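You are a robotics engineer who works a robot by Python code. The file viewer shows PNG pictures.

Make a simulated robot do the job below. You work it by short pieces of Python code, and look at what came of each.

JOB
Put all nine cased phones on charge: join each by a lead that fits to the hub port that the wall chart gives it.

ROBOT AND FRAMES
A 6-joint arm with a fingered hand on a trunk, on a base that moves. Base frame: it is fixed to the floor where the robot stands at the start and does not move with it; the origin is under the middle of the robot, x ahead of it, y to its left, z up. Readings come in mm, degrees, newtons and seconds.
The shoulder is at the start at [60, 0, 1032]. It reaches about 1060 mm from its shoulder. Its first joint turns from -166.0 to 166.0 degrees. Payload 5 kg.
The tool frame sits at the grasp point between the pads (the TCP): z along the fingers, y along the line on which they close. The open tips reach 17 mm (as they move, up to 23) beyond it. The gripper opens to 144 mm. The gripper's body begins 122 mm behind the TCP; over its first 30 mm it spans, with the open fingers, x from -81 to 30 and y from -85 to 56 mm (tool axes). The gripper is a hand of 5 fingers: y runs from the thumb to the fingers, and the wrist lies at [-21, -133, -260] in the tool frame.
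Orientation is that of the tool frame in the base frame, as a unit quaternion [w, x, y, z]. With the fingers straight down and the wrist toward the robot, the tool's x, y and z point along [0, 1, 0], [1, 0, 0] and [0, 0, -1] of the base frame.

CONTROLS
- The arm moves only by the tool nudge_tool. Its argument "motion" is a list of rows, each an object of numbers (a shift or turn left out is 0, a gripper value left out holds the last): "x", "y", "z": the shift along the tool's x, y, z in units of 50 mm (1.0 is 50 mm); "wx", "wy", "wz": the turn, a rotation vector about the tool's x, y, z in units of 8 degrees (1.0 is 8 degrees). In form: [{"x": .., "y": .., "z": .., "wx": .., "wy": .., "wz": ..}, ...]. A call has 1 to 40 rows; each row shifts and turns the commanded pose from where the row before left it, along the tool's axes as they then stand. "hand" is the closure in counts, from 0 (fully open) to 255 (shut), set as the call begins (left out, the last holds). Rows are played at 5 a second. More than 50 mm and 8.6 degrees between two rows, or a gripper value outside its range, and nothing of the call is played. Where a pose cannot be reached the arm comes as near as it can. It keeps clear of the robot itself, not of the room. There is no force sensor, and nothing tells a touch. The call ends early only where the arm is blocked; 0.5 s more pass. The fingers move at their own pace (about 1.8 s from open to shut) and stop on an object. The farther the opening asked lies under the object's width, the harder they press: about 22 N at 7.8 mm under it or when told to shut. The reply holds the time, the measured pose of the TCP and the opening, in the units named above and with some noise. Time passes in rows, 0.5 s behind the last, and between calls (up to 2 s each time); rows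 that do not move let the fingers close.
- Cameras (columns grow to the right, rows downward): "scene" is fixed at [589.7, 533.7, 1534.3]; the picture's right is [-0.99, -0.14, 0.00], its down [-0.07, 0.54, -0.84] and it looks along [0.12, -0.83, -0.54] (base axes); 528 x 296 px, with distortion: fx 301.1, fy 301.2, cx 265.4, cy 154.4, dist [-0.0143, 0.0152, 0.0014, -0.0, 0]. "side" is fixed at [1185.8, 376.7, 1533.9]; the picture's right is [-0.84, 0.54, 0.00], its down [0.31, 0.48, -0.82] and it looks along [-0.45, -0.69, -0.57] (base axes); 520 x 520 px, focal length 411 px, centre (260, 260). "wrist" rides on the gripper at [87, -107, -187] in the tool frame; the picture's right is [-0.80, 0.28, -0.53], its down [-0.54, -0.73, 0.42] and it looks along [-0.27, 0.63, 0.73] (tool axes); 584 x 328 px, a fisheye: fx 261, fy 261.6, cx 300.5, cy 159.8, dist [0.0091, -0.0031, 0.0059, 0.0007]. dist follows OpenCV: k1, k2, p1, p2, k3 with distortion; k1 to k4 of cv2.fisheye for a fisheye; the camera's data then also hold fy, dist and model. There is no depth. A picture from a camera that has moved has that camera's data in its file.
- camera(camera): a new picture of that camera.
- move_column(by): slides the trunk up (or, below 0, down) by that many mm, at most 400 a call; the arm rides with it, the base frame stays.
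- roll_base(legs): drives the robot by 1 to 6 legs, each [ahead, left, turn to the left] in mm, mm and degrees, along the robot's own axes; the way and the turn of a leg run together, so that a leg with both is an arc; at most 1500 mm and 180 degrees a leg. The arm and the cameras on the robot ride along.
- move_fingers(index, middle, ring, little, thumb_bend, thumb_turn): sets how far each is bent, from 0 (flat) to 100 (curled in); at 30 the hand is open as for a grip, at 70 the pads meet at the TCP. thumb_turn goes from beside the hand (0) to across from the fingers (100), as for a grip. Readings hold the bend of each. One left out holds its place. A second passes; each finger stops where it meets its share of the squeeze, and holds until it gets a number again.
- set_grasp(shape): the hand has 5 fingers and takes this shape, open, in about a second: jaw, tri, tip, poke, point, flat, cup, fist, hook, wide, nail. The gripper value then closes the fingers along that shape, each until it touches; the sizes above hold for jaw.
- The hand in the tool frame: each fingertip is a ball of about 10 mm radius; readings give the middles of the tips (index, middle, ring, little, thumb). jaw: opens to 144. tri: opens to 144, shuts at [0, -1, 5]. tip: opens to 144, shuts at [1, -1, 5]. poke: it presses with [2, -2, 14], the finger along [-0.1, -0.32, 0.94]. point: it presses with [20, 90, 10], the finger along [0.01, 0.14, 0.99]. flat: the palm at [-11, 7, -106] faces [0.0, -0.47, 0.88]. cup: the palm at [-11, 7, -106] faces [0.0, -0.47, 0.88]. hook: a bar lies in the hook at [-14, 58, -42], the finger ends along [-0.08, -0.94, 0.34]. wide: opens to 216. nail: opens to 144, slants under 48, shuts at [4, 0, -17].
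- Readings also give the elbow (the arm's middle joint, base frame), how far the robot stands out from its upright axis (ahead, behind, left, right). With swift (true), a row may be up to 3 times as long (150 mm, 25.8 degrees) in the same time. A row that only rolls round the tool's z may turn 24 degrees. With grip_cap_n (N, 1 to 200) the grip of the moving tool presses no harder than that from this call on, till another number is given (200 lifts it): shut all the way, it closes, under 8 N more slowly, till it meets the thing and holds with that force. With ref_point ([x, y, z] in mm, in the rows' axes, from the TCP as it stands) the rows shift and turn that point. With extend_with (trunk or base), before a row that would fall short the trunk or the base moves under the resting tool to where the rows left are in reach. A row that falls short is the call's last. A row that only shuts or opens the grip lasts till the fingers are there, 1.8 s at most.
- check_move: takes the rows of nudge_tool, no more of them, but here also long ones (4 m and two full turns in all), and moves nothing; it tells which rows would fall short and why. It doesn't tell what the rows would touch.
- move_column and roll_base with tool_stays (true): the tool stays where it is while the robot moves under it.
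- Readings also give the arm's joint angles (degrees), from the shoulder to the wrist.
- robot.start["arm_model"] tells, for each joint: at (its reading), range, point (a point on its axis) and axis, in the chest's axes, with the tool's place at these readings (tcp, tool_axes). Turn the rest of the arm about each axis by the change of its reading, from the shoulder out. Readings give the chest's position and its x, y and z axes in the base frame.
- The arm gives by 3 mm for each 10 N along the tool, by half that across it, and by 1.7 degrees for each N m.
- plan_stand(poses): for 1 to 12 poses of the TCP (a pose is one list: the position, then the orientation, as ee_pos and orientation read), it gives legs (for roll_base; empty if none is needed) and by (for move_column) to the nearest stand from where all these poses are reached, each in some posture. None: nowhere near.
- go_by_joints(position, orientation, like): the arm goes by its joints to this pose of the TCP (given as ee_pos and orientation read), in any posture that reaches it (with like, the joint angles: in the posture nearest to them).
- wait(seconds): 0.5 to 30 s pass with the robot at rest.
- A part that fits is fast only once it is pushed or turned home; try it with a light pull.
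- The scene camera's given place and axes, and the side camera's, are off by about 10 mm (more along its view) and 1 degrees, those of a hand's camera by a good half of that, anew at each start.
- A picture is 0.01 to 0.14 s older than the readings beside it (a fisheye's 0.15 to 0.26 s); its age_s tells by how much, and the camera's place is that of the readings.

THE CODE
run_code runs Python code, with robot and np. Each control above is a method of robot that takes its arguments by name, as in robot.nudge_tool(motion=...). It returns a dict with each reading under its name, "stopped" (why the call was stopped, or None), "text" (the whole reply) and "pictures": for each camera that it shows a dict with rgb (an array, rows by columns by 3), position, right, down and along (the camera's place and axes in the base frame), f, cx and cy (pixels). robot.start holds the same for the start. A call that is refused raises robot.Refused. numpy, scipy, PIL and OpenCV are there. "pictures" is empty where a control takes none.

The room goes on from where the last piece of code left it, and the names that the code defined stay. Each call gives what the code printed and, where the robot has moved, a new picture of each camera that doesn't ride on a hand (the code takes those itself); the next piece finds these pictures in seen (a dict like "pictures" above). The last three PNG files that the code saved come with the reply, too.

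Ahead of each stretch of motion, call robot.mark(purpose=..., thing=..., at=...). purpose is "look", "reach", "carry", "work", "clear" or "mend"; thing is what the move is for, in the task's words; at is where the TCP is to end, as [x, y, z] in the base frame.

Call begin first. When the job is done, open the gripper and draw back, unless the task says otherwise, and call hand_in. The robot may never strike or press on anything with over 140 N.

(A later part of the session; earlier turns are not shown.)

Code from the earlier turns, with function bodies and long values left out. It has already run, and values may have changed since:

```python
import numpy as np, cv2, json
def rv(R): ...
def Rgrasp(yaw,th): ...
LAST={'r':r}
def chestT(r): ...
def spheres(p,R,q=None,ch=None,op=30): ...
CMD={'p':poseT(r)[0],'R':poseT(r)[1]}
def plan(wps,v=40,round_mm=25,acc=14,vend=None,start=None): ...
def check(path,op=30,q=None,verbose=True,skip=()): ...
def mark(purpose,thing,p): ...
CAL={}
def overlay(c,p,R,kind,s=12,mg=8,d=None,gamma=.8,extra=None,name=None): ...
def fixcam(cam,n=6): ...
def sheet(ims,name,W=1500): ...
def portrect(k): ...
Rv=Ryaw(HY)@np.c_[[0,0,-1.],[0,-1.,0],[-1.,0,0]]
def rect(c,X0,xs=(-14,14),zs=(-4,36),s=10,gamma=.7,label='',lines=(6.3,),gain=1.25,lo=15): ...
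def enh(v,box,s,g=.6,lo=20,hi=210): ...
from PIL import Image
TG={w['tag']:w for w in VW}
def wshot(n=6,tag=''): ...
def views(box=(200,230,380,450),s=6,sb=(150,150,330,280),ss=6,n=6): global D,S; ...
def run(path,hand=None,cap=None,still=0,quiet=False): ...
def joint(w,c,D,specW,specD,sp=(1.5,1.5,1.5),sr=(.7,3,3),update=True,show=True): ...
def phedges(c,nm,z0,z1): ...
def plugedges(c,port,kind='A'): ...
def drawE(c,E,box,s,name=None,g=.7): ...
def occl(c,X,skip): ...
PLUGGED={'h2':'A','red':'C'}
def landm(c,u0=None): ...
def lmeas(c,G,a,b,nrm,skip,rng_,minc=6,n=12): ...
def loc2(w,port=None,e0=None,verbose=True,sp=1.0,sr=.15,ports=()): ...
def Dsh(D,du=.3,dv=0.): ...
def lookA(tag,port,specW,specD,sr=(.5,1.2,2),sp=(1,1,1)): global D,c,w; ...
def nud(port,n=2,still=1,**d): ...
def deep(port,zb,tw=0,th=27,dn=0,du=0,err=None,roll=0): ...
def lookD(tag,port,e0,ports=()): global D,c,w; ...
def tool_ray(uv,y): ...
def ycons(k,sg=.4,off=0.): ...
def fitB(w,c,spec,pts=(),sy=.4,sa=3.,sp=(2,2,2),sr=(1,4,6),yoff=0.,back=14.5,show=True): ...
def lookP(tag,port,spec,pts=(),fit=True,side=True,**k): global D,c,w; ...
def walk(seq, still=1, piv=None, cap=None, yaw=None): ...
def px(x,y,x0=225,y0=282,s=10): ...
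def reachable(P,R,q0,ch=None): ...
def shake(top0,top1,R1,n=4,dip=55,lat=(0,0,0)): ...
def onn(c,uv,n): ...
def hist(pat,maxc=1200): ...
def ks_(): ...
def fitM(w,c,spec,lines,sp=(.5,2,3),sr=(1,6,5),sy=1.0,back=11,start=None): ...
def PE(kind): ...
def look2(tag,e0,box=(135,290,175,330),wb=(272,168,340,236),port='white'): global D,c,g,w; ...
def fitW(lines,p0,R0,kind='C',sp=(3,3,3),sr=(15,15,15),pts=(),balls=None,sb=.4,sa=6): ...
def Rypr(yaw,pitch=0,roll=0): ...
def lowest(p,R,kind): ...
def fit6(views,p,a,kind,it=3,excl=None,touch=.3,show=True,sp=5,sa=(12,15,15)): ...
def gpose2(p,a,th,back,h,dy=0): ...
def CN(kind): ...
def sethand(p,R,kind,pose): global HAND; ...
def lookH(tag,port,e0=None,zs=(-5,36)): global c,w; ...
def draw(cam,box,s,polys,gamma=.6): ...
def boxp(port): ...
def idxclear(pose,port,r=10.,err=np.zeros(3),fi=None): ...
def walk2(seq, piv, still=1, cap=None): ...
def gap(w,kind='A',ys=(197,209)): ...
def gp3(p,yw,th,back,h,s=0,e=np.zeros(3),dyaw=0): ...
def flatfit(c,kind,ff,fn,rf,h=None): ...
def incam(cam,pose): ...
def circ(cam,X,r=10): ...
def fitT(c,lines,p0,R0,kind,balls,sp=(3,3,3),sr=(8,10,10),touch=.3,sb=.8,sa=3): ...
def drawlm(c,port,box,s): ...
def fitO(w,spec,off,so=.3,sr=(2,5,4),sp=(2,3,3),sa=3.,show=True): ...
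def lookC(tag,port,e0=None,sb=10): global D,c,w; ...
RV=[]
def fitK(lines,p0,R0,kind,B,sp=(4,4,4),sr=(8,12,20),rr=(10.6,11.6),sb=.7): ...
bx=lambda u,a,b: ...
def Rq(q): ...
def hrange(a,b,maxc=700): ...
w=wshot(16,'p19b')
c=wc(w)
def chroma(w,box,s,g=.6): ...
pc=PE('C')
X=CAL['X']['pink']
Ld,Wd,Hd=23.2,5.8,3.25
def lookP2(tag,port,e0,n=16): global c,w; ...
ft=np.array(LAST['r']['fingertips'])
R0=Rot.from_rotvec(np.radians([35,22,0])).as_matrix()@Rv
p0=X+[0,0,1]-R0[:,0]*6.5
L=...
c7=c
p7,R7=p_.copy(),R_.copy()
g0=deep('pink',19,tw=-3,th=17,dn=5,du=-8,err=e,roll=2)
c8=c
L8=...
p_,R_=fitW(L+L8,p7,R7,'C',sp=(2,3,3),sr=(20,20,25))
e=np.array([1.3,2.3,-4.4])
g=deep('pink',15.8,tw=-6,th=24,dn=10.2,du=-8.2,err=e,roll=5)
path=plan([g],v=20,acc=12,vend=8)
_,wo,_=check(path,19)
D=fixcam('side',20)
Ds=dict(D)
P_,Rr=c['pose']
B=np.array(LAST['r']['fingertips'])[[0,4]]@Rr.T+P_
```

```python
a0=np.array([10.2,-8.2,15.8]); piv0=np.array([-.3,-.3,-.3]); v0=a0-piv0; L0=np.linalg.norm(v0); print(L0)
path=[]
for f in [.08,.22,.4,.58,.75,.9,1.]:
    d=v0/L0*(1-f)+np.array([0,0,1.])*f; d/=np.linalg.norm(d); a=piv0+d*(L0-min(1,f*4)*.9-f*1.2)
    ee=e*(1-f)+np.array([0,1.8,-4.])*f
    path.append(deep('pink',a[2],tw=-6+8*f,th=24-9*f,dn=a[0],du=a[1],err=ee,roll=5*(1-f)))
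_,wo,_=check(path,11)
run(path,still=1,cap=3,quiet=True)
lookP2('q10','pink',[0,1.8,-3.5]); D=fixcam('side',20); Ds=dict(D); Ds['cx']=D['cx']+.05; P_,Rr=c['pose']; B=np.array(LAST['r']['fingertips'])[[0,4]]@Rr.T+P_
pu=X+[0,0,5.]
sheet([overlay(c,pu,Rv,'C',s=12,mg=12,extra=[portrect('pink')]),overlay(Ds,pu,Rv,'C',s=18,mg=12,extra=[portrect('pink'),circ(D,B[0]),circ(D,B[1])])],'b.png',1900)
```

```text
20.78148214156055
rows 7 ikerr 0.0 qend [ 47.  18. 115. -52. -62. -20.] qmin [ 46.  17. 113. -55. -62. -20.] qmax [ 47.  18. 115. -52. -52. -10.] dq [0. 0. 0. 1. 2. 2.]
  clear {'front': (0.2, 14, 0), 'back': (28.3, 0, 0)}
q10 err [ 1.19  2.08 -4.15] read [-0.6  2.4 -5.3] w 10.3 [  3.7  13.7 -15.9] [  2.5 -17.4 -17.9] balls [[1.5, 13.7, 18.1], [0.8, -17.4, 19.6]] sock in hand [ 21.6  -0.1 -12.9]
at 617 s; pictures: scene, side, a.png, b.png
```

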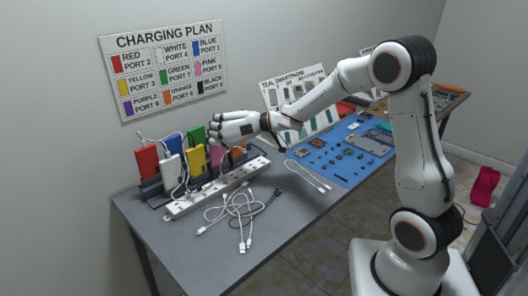

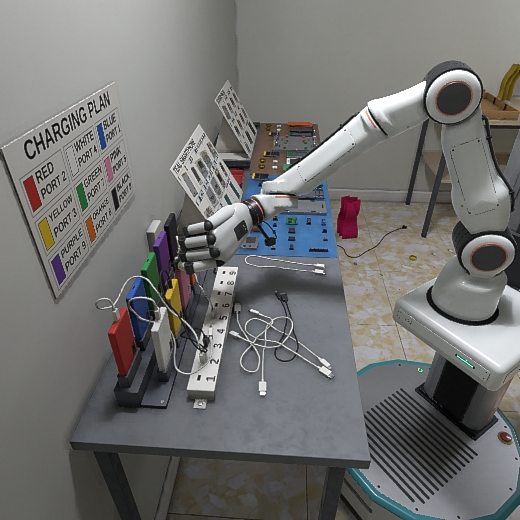

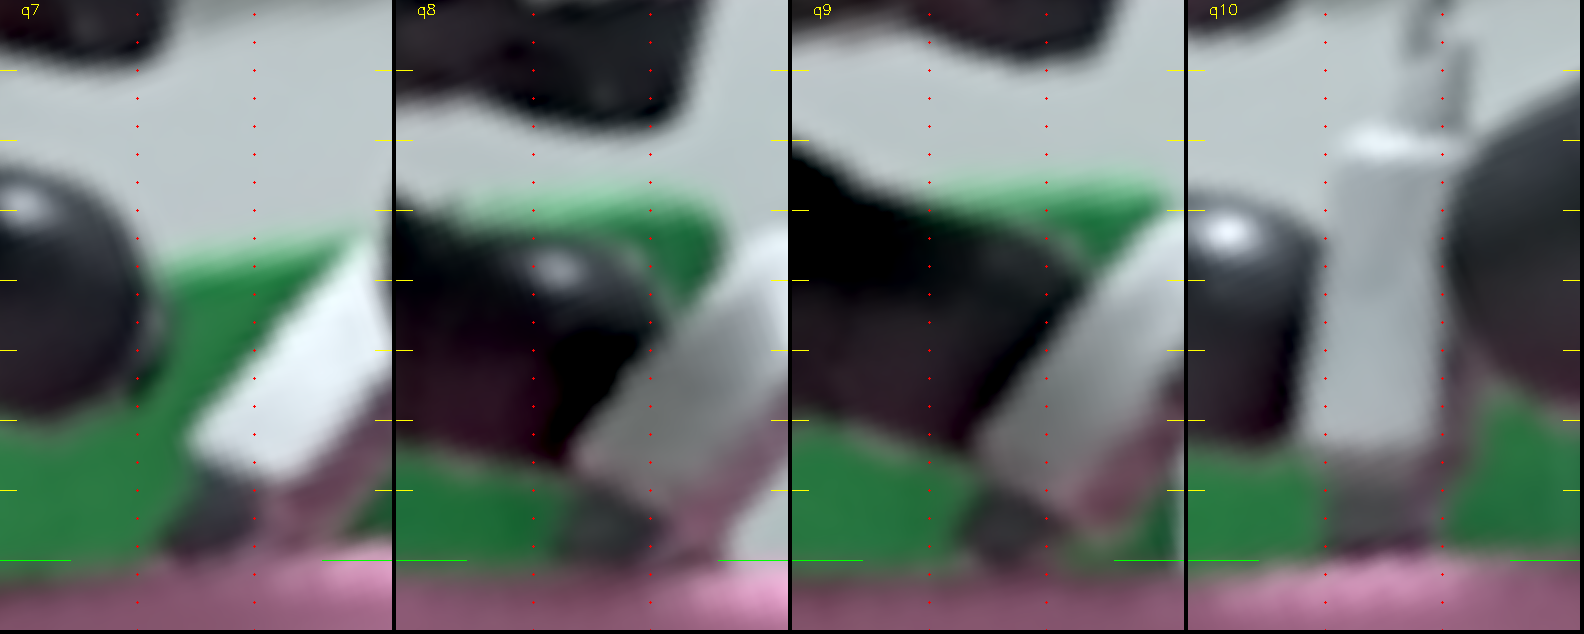

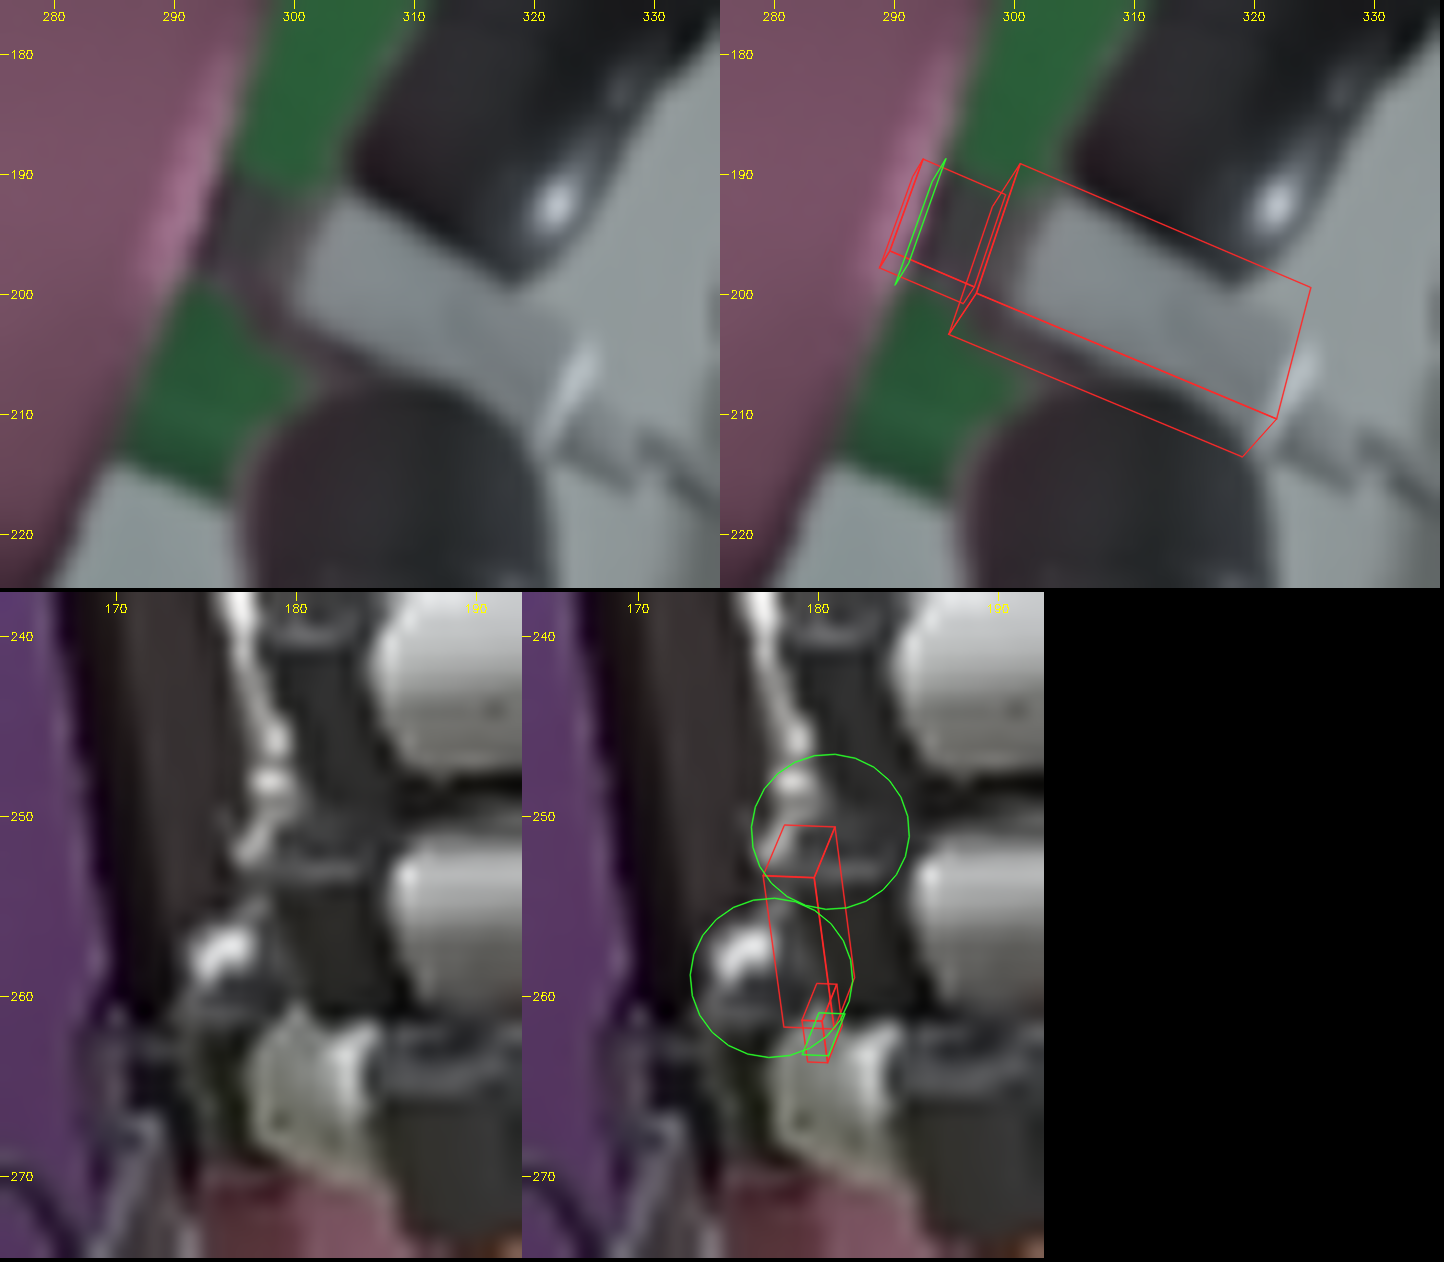

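```python
piv=X-c['err']
mark('work','phone plug into the pink phone',CMD['p']+[0,1.5,-5])
walk([(-.3,0,0,-.6,1.0),(-.8,0,0,-.9,1.6)],piv=piv,still=0)
piv=piv+[-.5,.8,0]
walk([(-.6,0),(-1.6,-5),(-2.6,0),(-3.5,5),(-4.2,0),(-4.8,-5),(-5.2,0)],piv=piv,still=1,cap=13)
lookP2('q11','pink',[1,1.8,-1.5]); D=fixcam('side',20); Ds=dict(D); Ds['cx']=D['cx']+.05; P_,Rr=c['pose']; B=np.array(LAST['r']['fingertips'])[[0,4]]@Rr.T+P_
pu=X+[0,0,3.]
sheet([overlay(c,pu,Rv,'C',s=12,mg=12,extra=[portrect('pink')]),overlay(Ds,pu,Rv,'C',s=18,mg=12,extra=[portrect('pink'),circ(D,B[0]),circ(D,B[1])])],'b.png',1900)
```

```text
q11 err [ 0.79  3.29 -2.01] read [ 1.1  2.  -3.2] w 6.6 [  5.5  12.3 -15.9] [  2.3 -14.  -19.2] balls [[-0.2, 15.1, 12.5], [-1.7, -11.3, 16.4]] sock in hand [ 17.5  -2.8 -12.8]
at 620 s; pictures: scene, side, a.png, b.png
```

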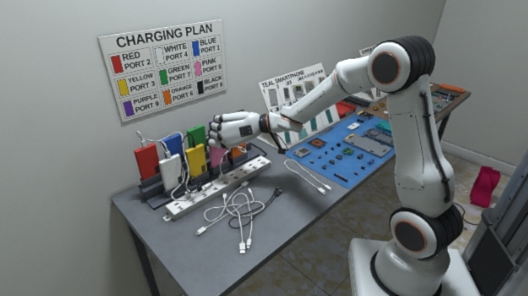

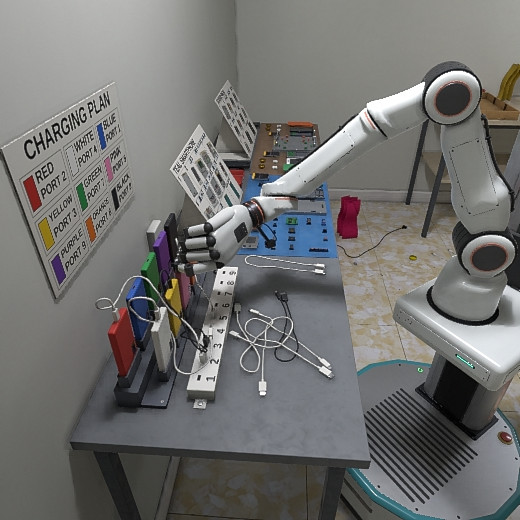

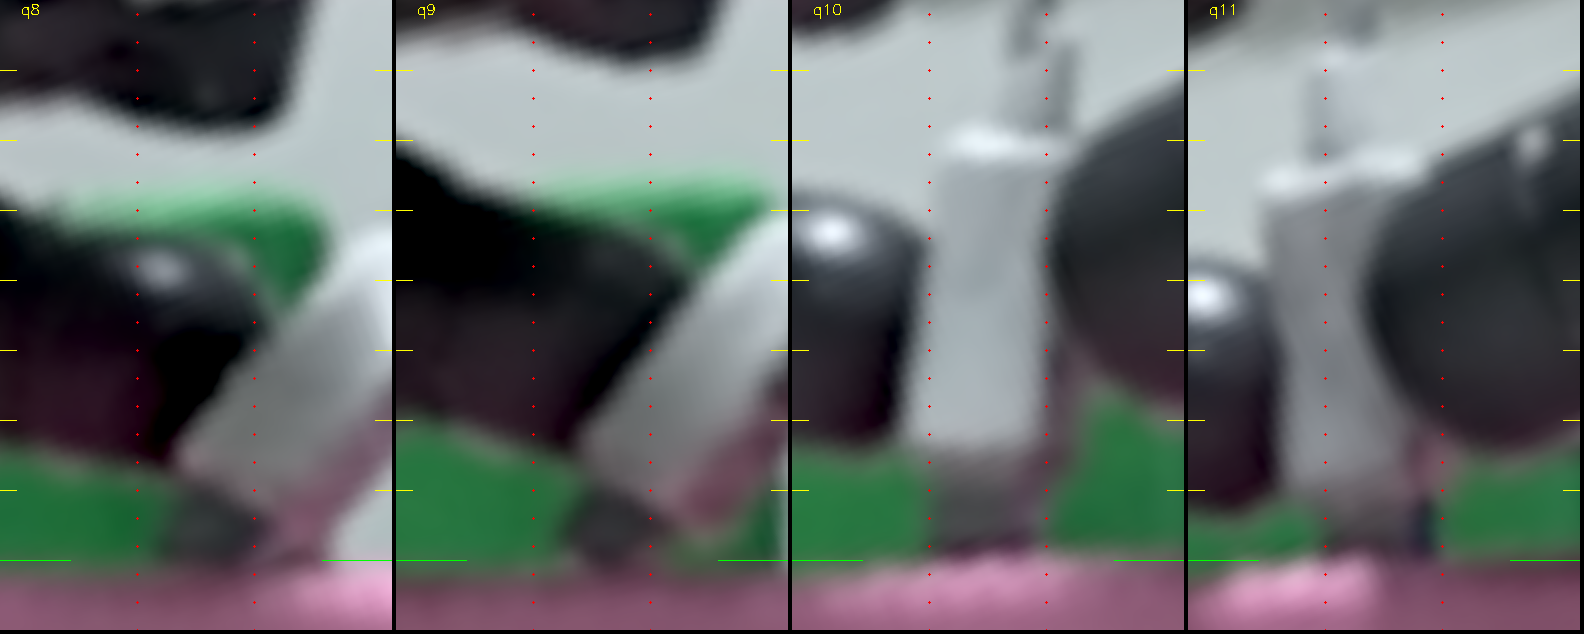

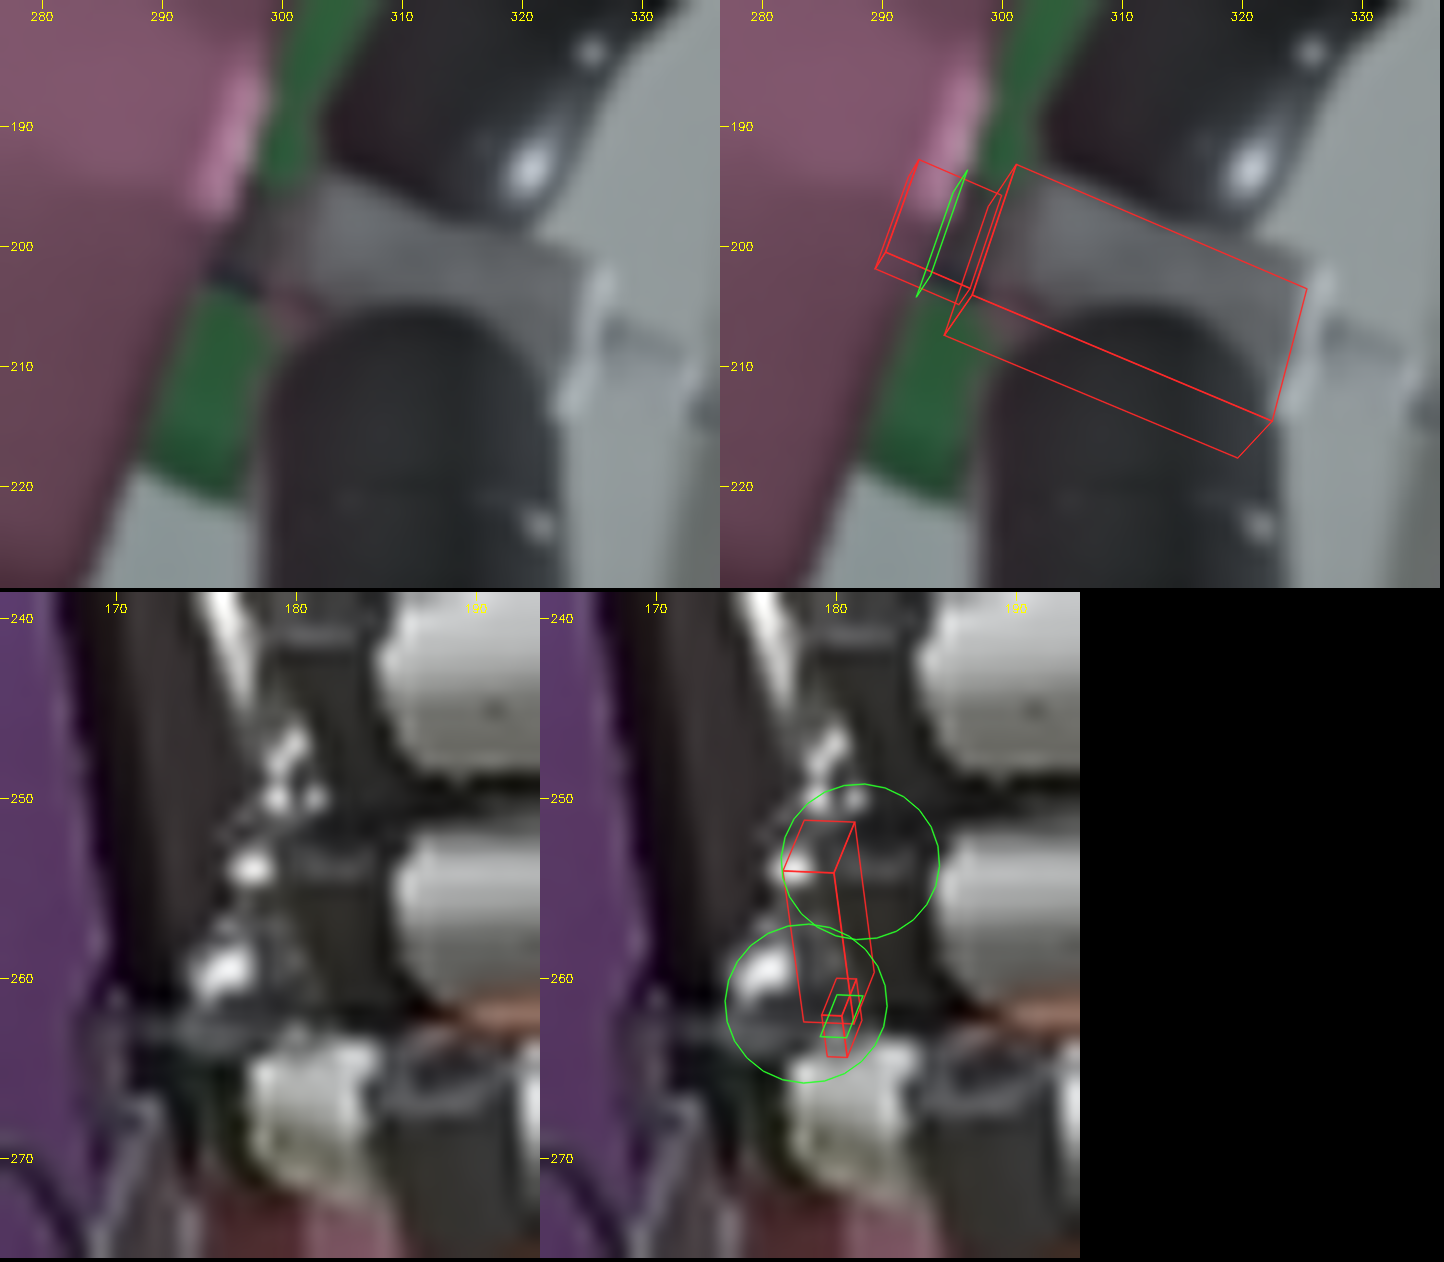

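```python
piv=X+[0,0,-1.5]-c['err']
walk([(0,0,3,0,0),(-.4,0,6,0,-.2),(-1.2,-6,6,0,-.3),(-2.,0,6,0,-.3),(-2.8,7,6,0,-.3),(-3.4,0,6,0,-.3),(-4.,-7,6,0,-.3),(-4.4,0,6,0,-.3)],piv=piv,still=1)
lookP2('q12','pink',[1,2.5,-.5])
```

```text
q12 err [ 1.09  2.87 -0.01] read [-1.   2.8 -1.7] w 6.6 [  5.1  13.2 -15.6] [  0.8 -13.8 -19.4] balls [[0.7, 13.9, 11.9], [-1.4, -13.5, 14.1]] sock in hand [ 15.3  -1.9 -13.7]
at 622 s; pictures: scene, side, a.png
```

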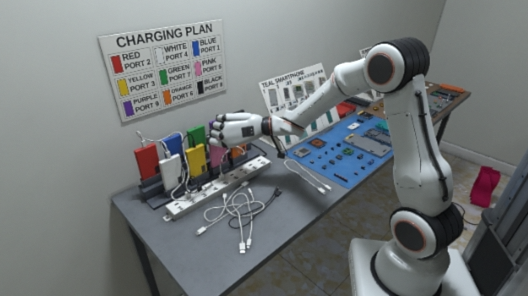

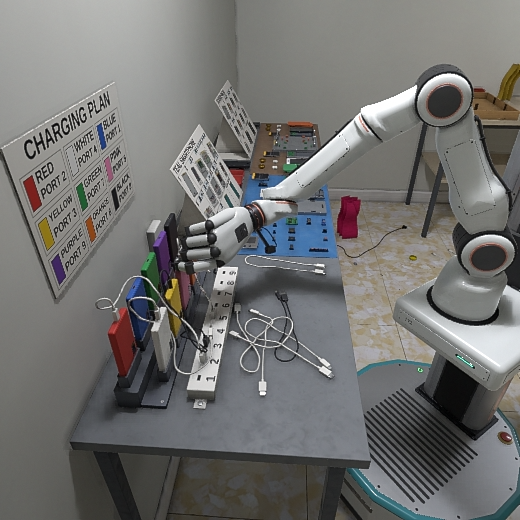

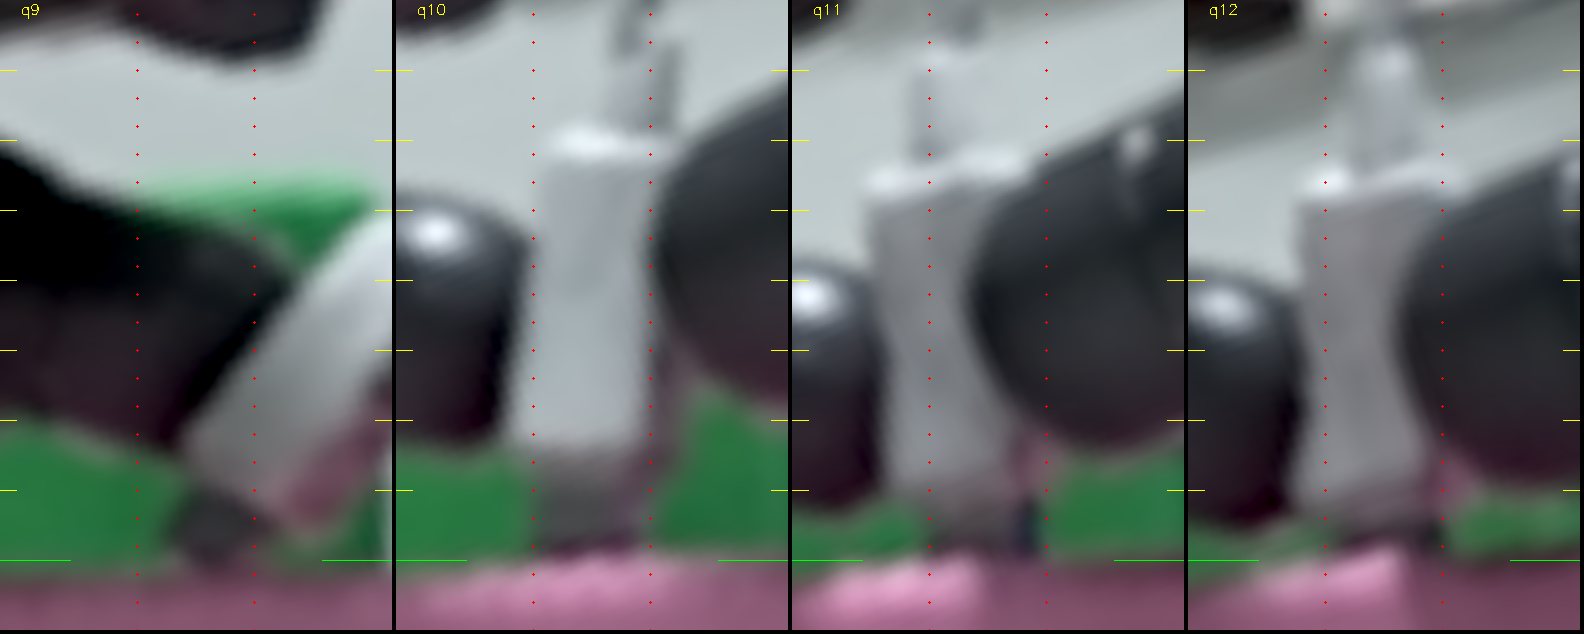

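```python
e=np.array([.9,2.3,-4.1])
walk([(2,0,0,0,0),(3.6,0,0,0,0)],piv=piv,still=0)
run([],hand=228,cap=5,still=1,quiet=True)
g=deep('pink',18.8,tw=1,th=15,dn=0,du=.3,err=e,roll=4); run(plan([g],v=20,acc=12,vend=8),quiet=True)
lookP2('q13a','pink',e,n=4)
run([],hand=255,cap=13,still=2,quiet=True)
lookP2('q13','pink',e)
```

```text
q13a err [-0.69  2.76 -5.09] read [ 0.3  1.3 -5.8] w 16.0 [  3.6  18.9 -15.8] [  3.5 -19.6 -17.2] balls [[-0.6, 19.6, 19.0], [-1.5, -18.8, 16.8]] sock in hand [ 20.4  -2.  -10.7]
q13 err [ 1.56  3.04 -4.74] read [ 0.5  1.8 -5.8] w 7.0 [  5.4  13.  -16. ] [  2.7 -15.1 -18.9] balls [[1.0, 14.1, 17.3], [-0.7, -14.2, 18.6]] sock in hand [ 21.4  -2.3 -12.7]
at 626 s; pictures: scene, side, a.png
```

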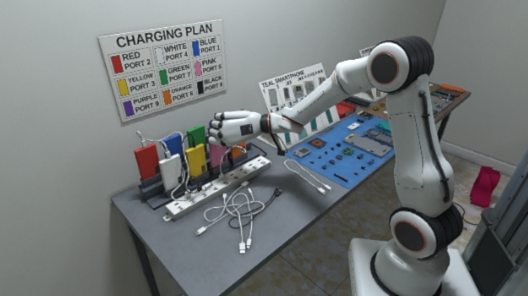

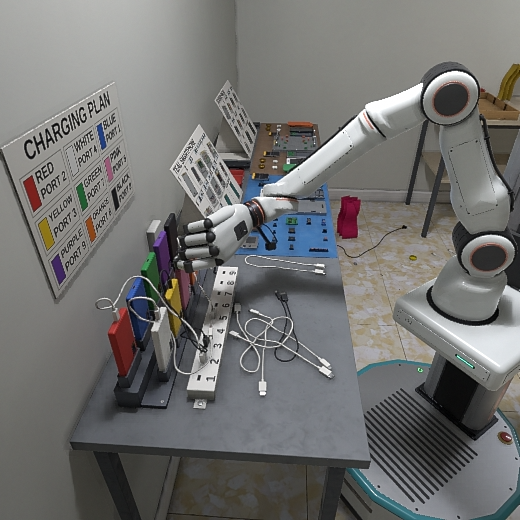

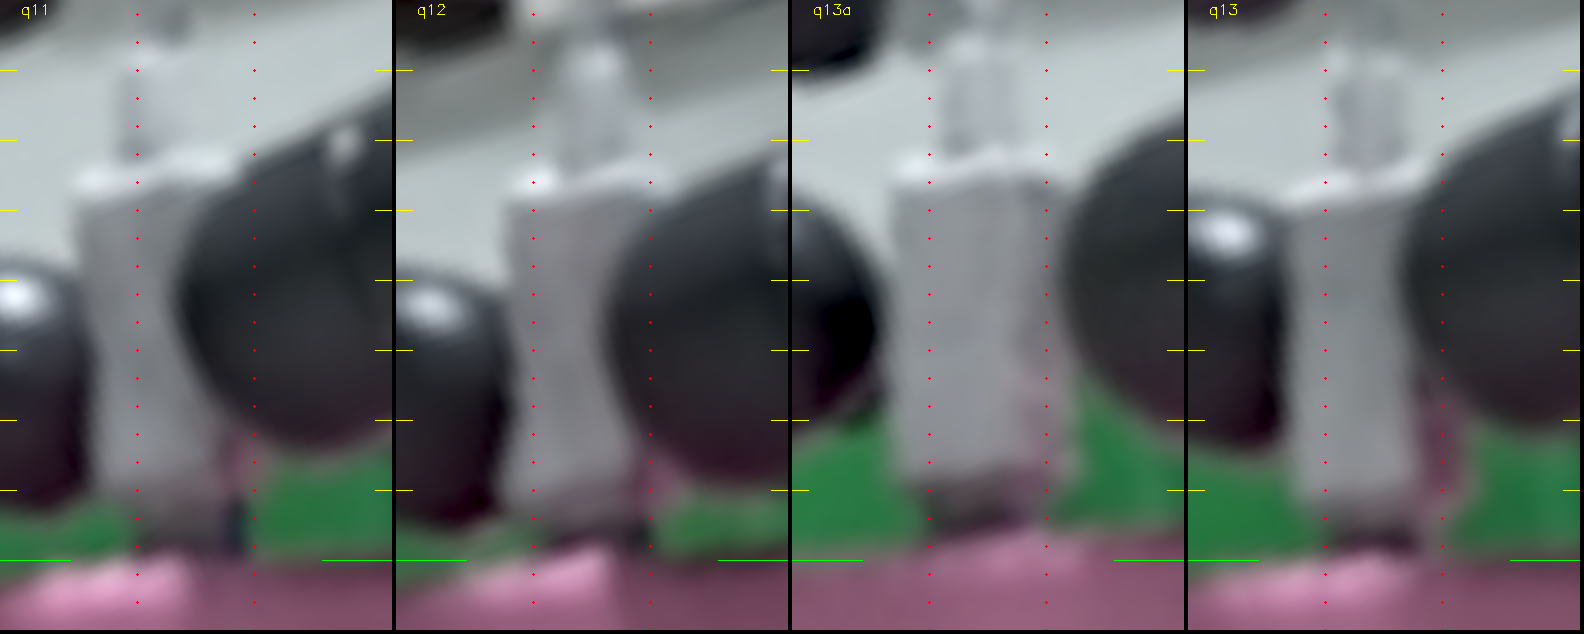

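```python
piv=X+[0,0,-3]-c['err']
walk([(-1.5,0,0,0,-.5),(-3.2,0,0,0,-.8),(-4.4,7,0,0,-.8),(-5.3,0,0,0,-.8),(-6.1,-8,0,0,-.8),(-6.8,0,0,0,-.8),(-7.4,8,0,0,-.8),(-7.9,0,0,0,-.8),(-8.3,-8,0,0,-.8),(-8.6,0,0,0,-.8)],piv=piv,still=1)
lookP2('q14','pink',[1,2.5,0])
```

```text
q14 err [ 1.87  2.74 -1.16] read [ 0.4  1.5 -2.2] w 5.3 [  5.5  12.  -16.1] [  2.  -13.5 -19.2] balls [[1.2, 12.0, 12.0], [-0.5, -13.8, 14.4]] sock in hand [ 16.6  -0.8 -14.4]
at 628 s; pictures: scene, side, a.png
```

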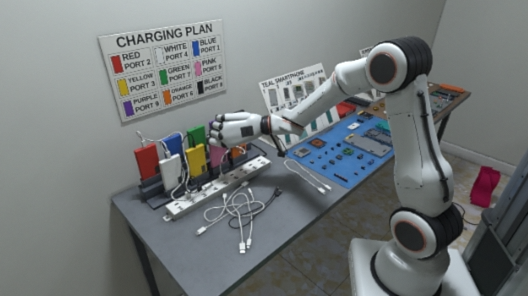

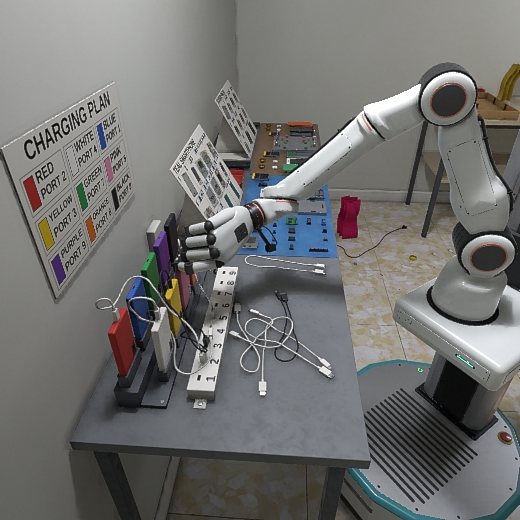

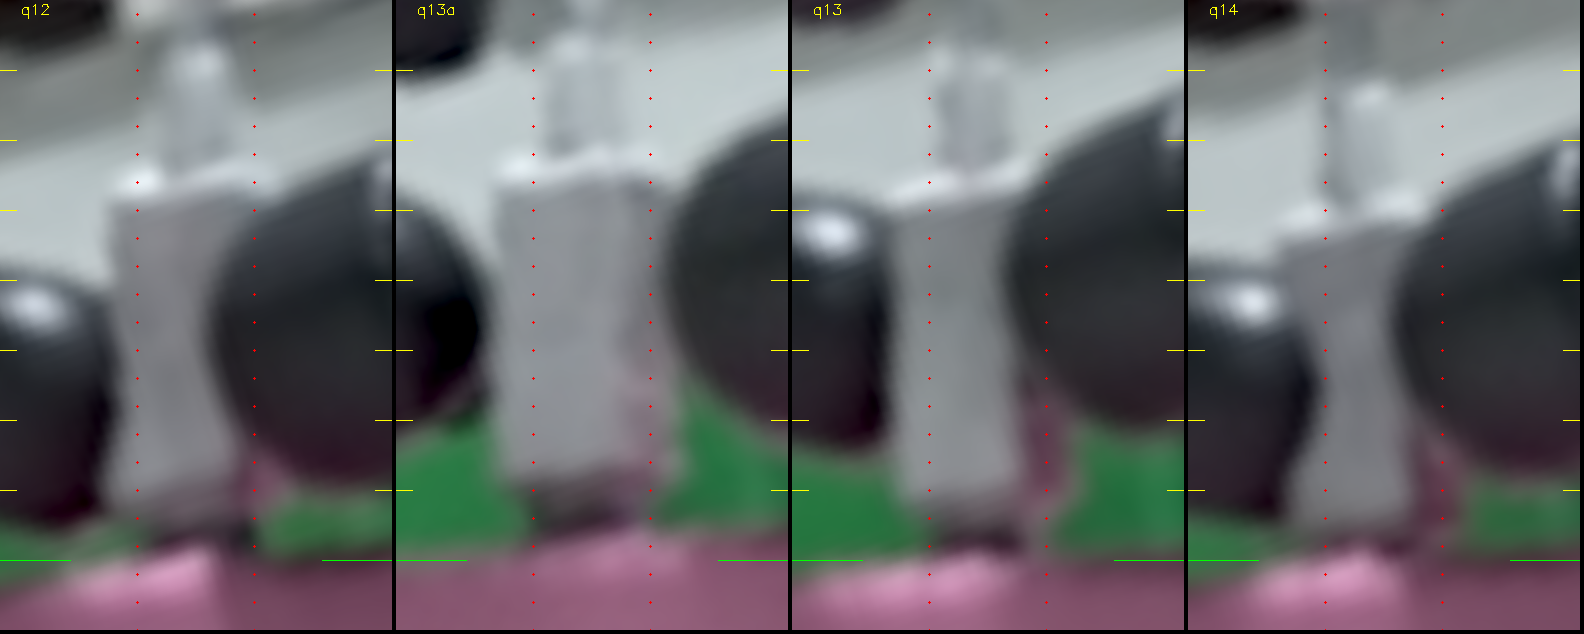

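```python
piv=X+[0,0,-3]-c['err']
walk([(-.6,0,1),(-1.2,6,2),(-1.7,0,2),(-2.1,-6,2),(-2.4,0,2)],piv=piv,still=1)
lookP2('q15','pink',[1.5,2.5,.5])
cw=loc2(TG['w18'],'white',verbose=False); sheet(RV[-2:]+[rect(cw,CAL['X']['white'],zs=(-5,40),s=14,gain=1.5,label='w18',lines=(4.2,))],'a.png',1900)
```

```text
q15 err [ 1.68  2.6  -0.45] read [ 1.6  2.7 -2.6] w 5.3 [  5.5  12.  -16.1] [  2.  -13.5 -19.2] balls [[1.1, 11.5, 10.8], [-0.9, -14.3, 12.1]] sock in hand [ 14.9  -0.6 -14.7]
at 630 s; pictures: scene, side, a.png
```

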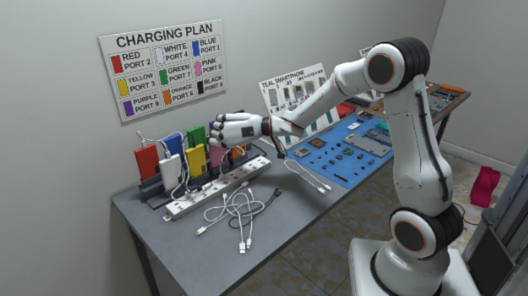

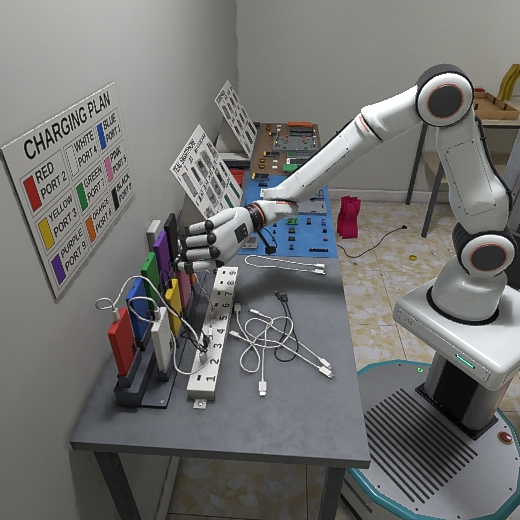

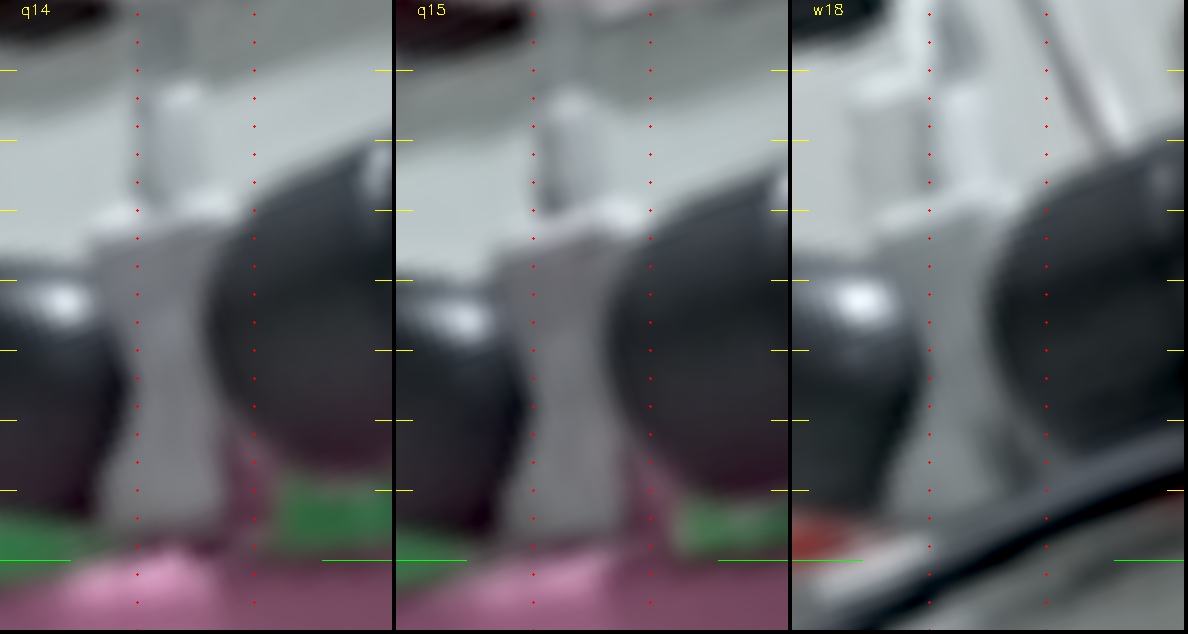

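```python
walk([(-.7,3,1),(-1.3,-3,1),(-1.6,0,1)],piv=piv,still=1)
lookP2('q16','pink',[1.5,2.5,.8])
mark('work','light pull on the pink phone\'s plug',CMD['p']+[0,0,8])
walk([(2.5,0,-1),(5,0,-2),(7,0,-3),(8,0,-3)],piv=piv,still=1)
lookP2('q17','pink',[1.,2.5,-6])
```

```text
q16 err [ 1.58  2.77 -0.06] read [ 1.6  2.9 -2.3] w 5.3 [  5.5  12.  -16.1] [  1.5 -12.8 -20. ] balls [[0.9, 11.3, 9.8], [-1.5, -14.0, 11.5]] sock in hand [ 13.7  -0.4 -14.9]
q17 err [ 1.17  2.34 -5.37] read [ 1.5  0.5 -6.8] w 5.4 [  5.5  12.  -16.1] [  2.9 -12.7 -18.7] balls [[0.5, 11.4, 11.9], [-1.0, -13.5, 13.3]] sock in hand [ 16.3  -0.2 -13.7]
at 633 s; pictures: scene, side, a.png
```

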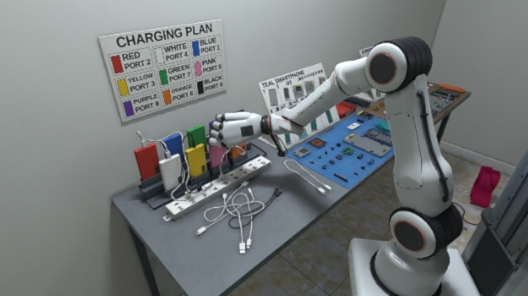

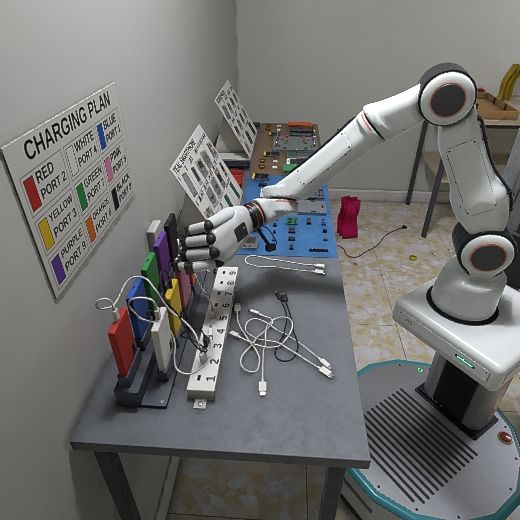

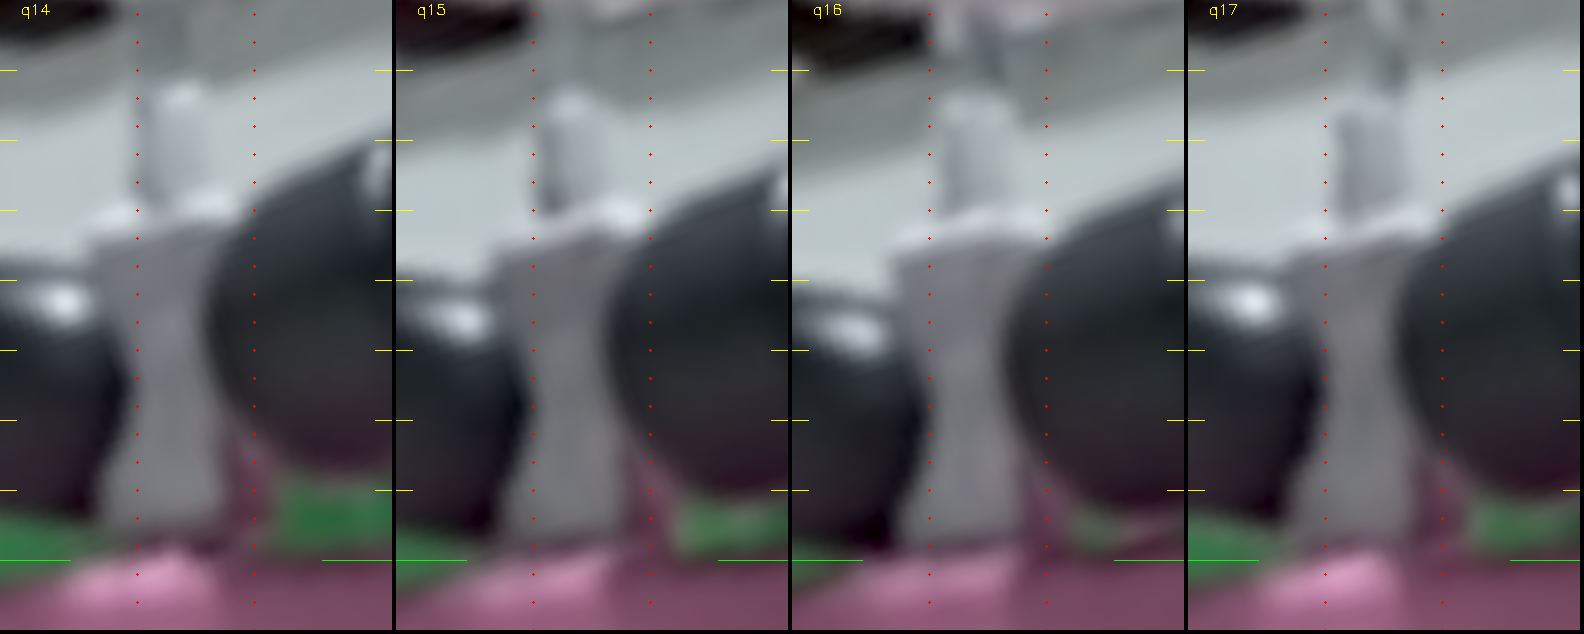

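```python
PLUGGED.add('pink')
p0,R0=CMD['p'].copy(),CMD['R'].copy()
run([(p0+[0,0,-.8],R0)],hand=216,cap=5,still=1,quiet=True)
g=(np.array([800,300,1035.]),Rgrasp(182,-48))
path=plan([(p0+[-14,0,4],R0),(p0+[-60,0,16],R0),g],v=36,acc=10,round_mm=20); _,wo,_=check(path,22)
assert min(wo[k][0] for k in('front','back'))>-6
mark('clear','pink phone\'s plug',g[0]); run(path,still=1)
w=wshot(12,'o1'); views(box=(120,220,300,420),s=7,sb=(130,105,300,245),ss=9,n=16)
Image.fromarray(np.rot90(enh(w,(40,0,560,328),2.6,g=.7),1).copy()).save('c.png')
```

```text
Traceback (most recent call last):
  File "code473", line 1, in <module>
    PLUGGED.add('pink')
    ^^^^^^^^^^^
AttributeError: 'dict' object has no attribute 'add'
at 633 s; pictures: none, as the robot has not moved
```

```python
PLUGGED['pink']='C'
p0,R0=CMD['p'].copy(),CMD['R'].copy()
g=(np.array([800,300,1035.]),Rgrasp(182,-48))
path=plan([(p0+[-14,0,4],R0),(p0+[-60,0,16],R0),g],v=36,acc=10,round_mm=20); _,wo,_=check(path,22)
assert min(wo[k][0] for k in('front','back'))>-6
mark('clear','pink phone\'s plug',g[0]); run([(p0+[0,0,-.8],R0)],hand=216,cap=5,still=1,quiet=True); run(path,still=1)
w=wshot(12,'o1'); views(box=(120,220,300,420),s=7,sb=(130,105,300,245),ss=9,n=16)
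Image.fromarray(np.rot90(enh(w,(40,0,560,328),2.6,g=.7),1).copy()).save('c.png')
```

```text
rows 9 ikerr 0.0 qend [ 41.  -6. 125. -95. -51.  33.] qmin [ 41.  -6. 117. -95. -66. -19.] qmax [ 49.  18. 127. -48. -51.  33.] dq [ 2.  5.  4. 10.  5. 12.]
  clear {'front': (3.5, 14, 0), 'back': (48.3, 0, 0)}
t 637.0 at [ 802.34  300.34 1031.5 ] err [ 2.34  0.34 -3.5 ] rot [-0.11  0.54 -0.05] w 22.2 tips [3.6, 21.8, -16.7] [2.8, -22.1, -16.9] q [ 41.  -6. 124. -95. -51.  33.] cz 1032.1
at 637 s; pictures: scene, side, a.png, b.png, c.png
```

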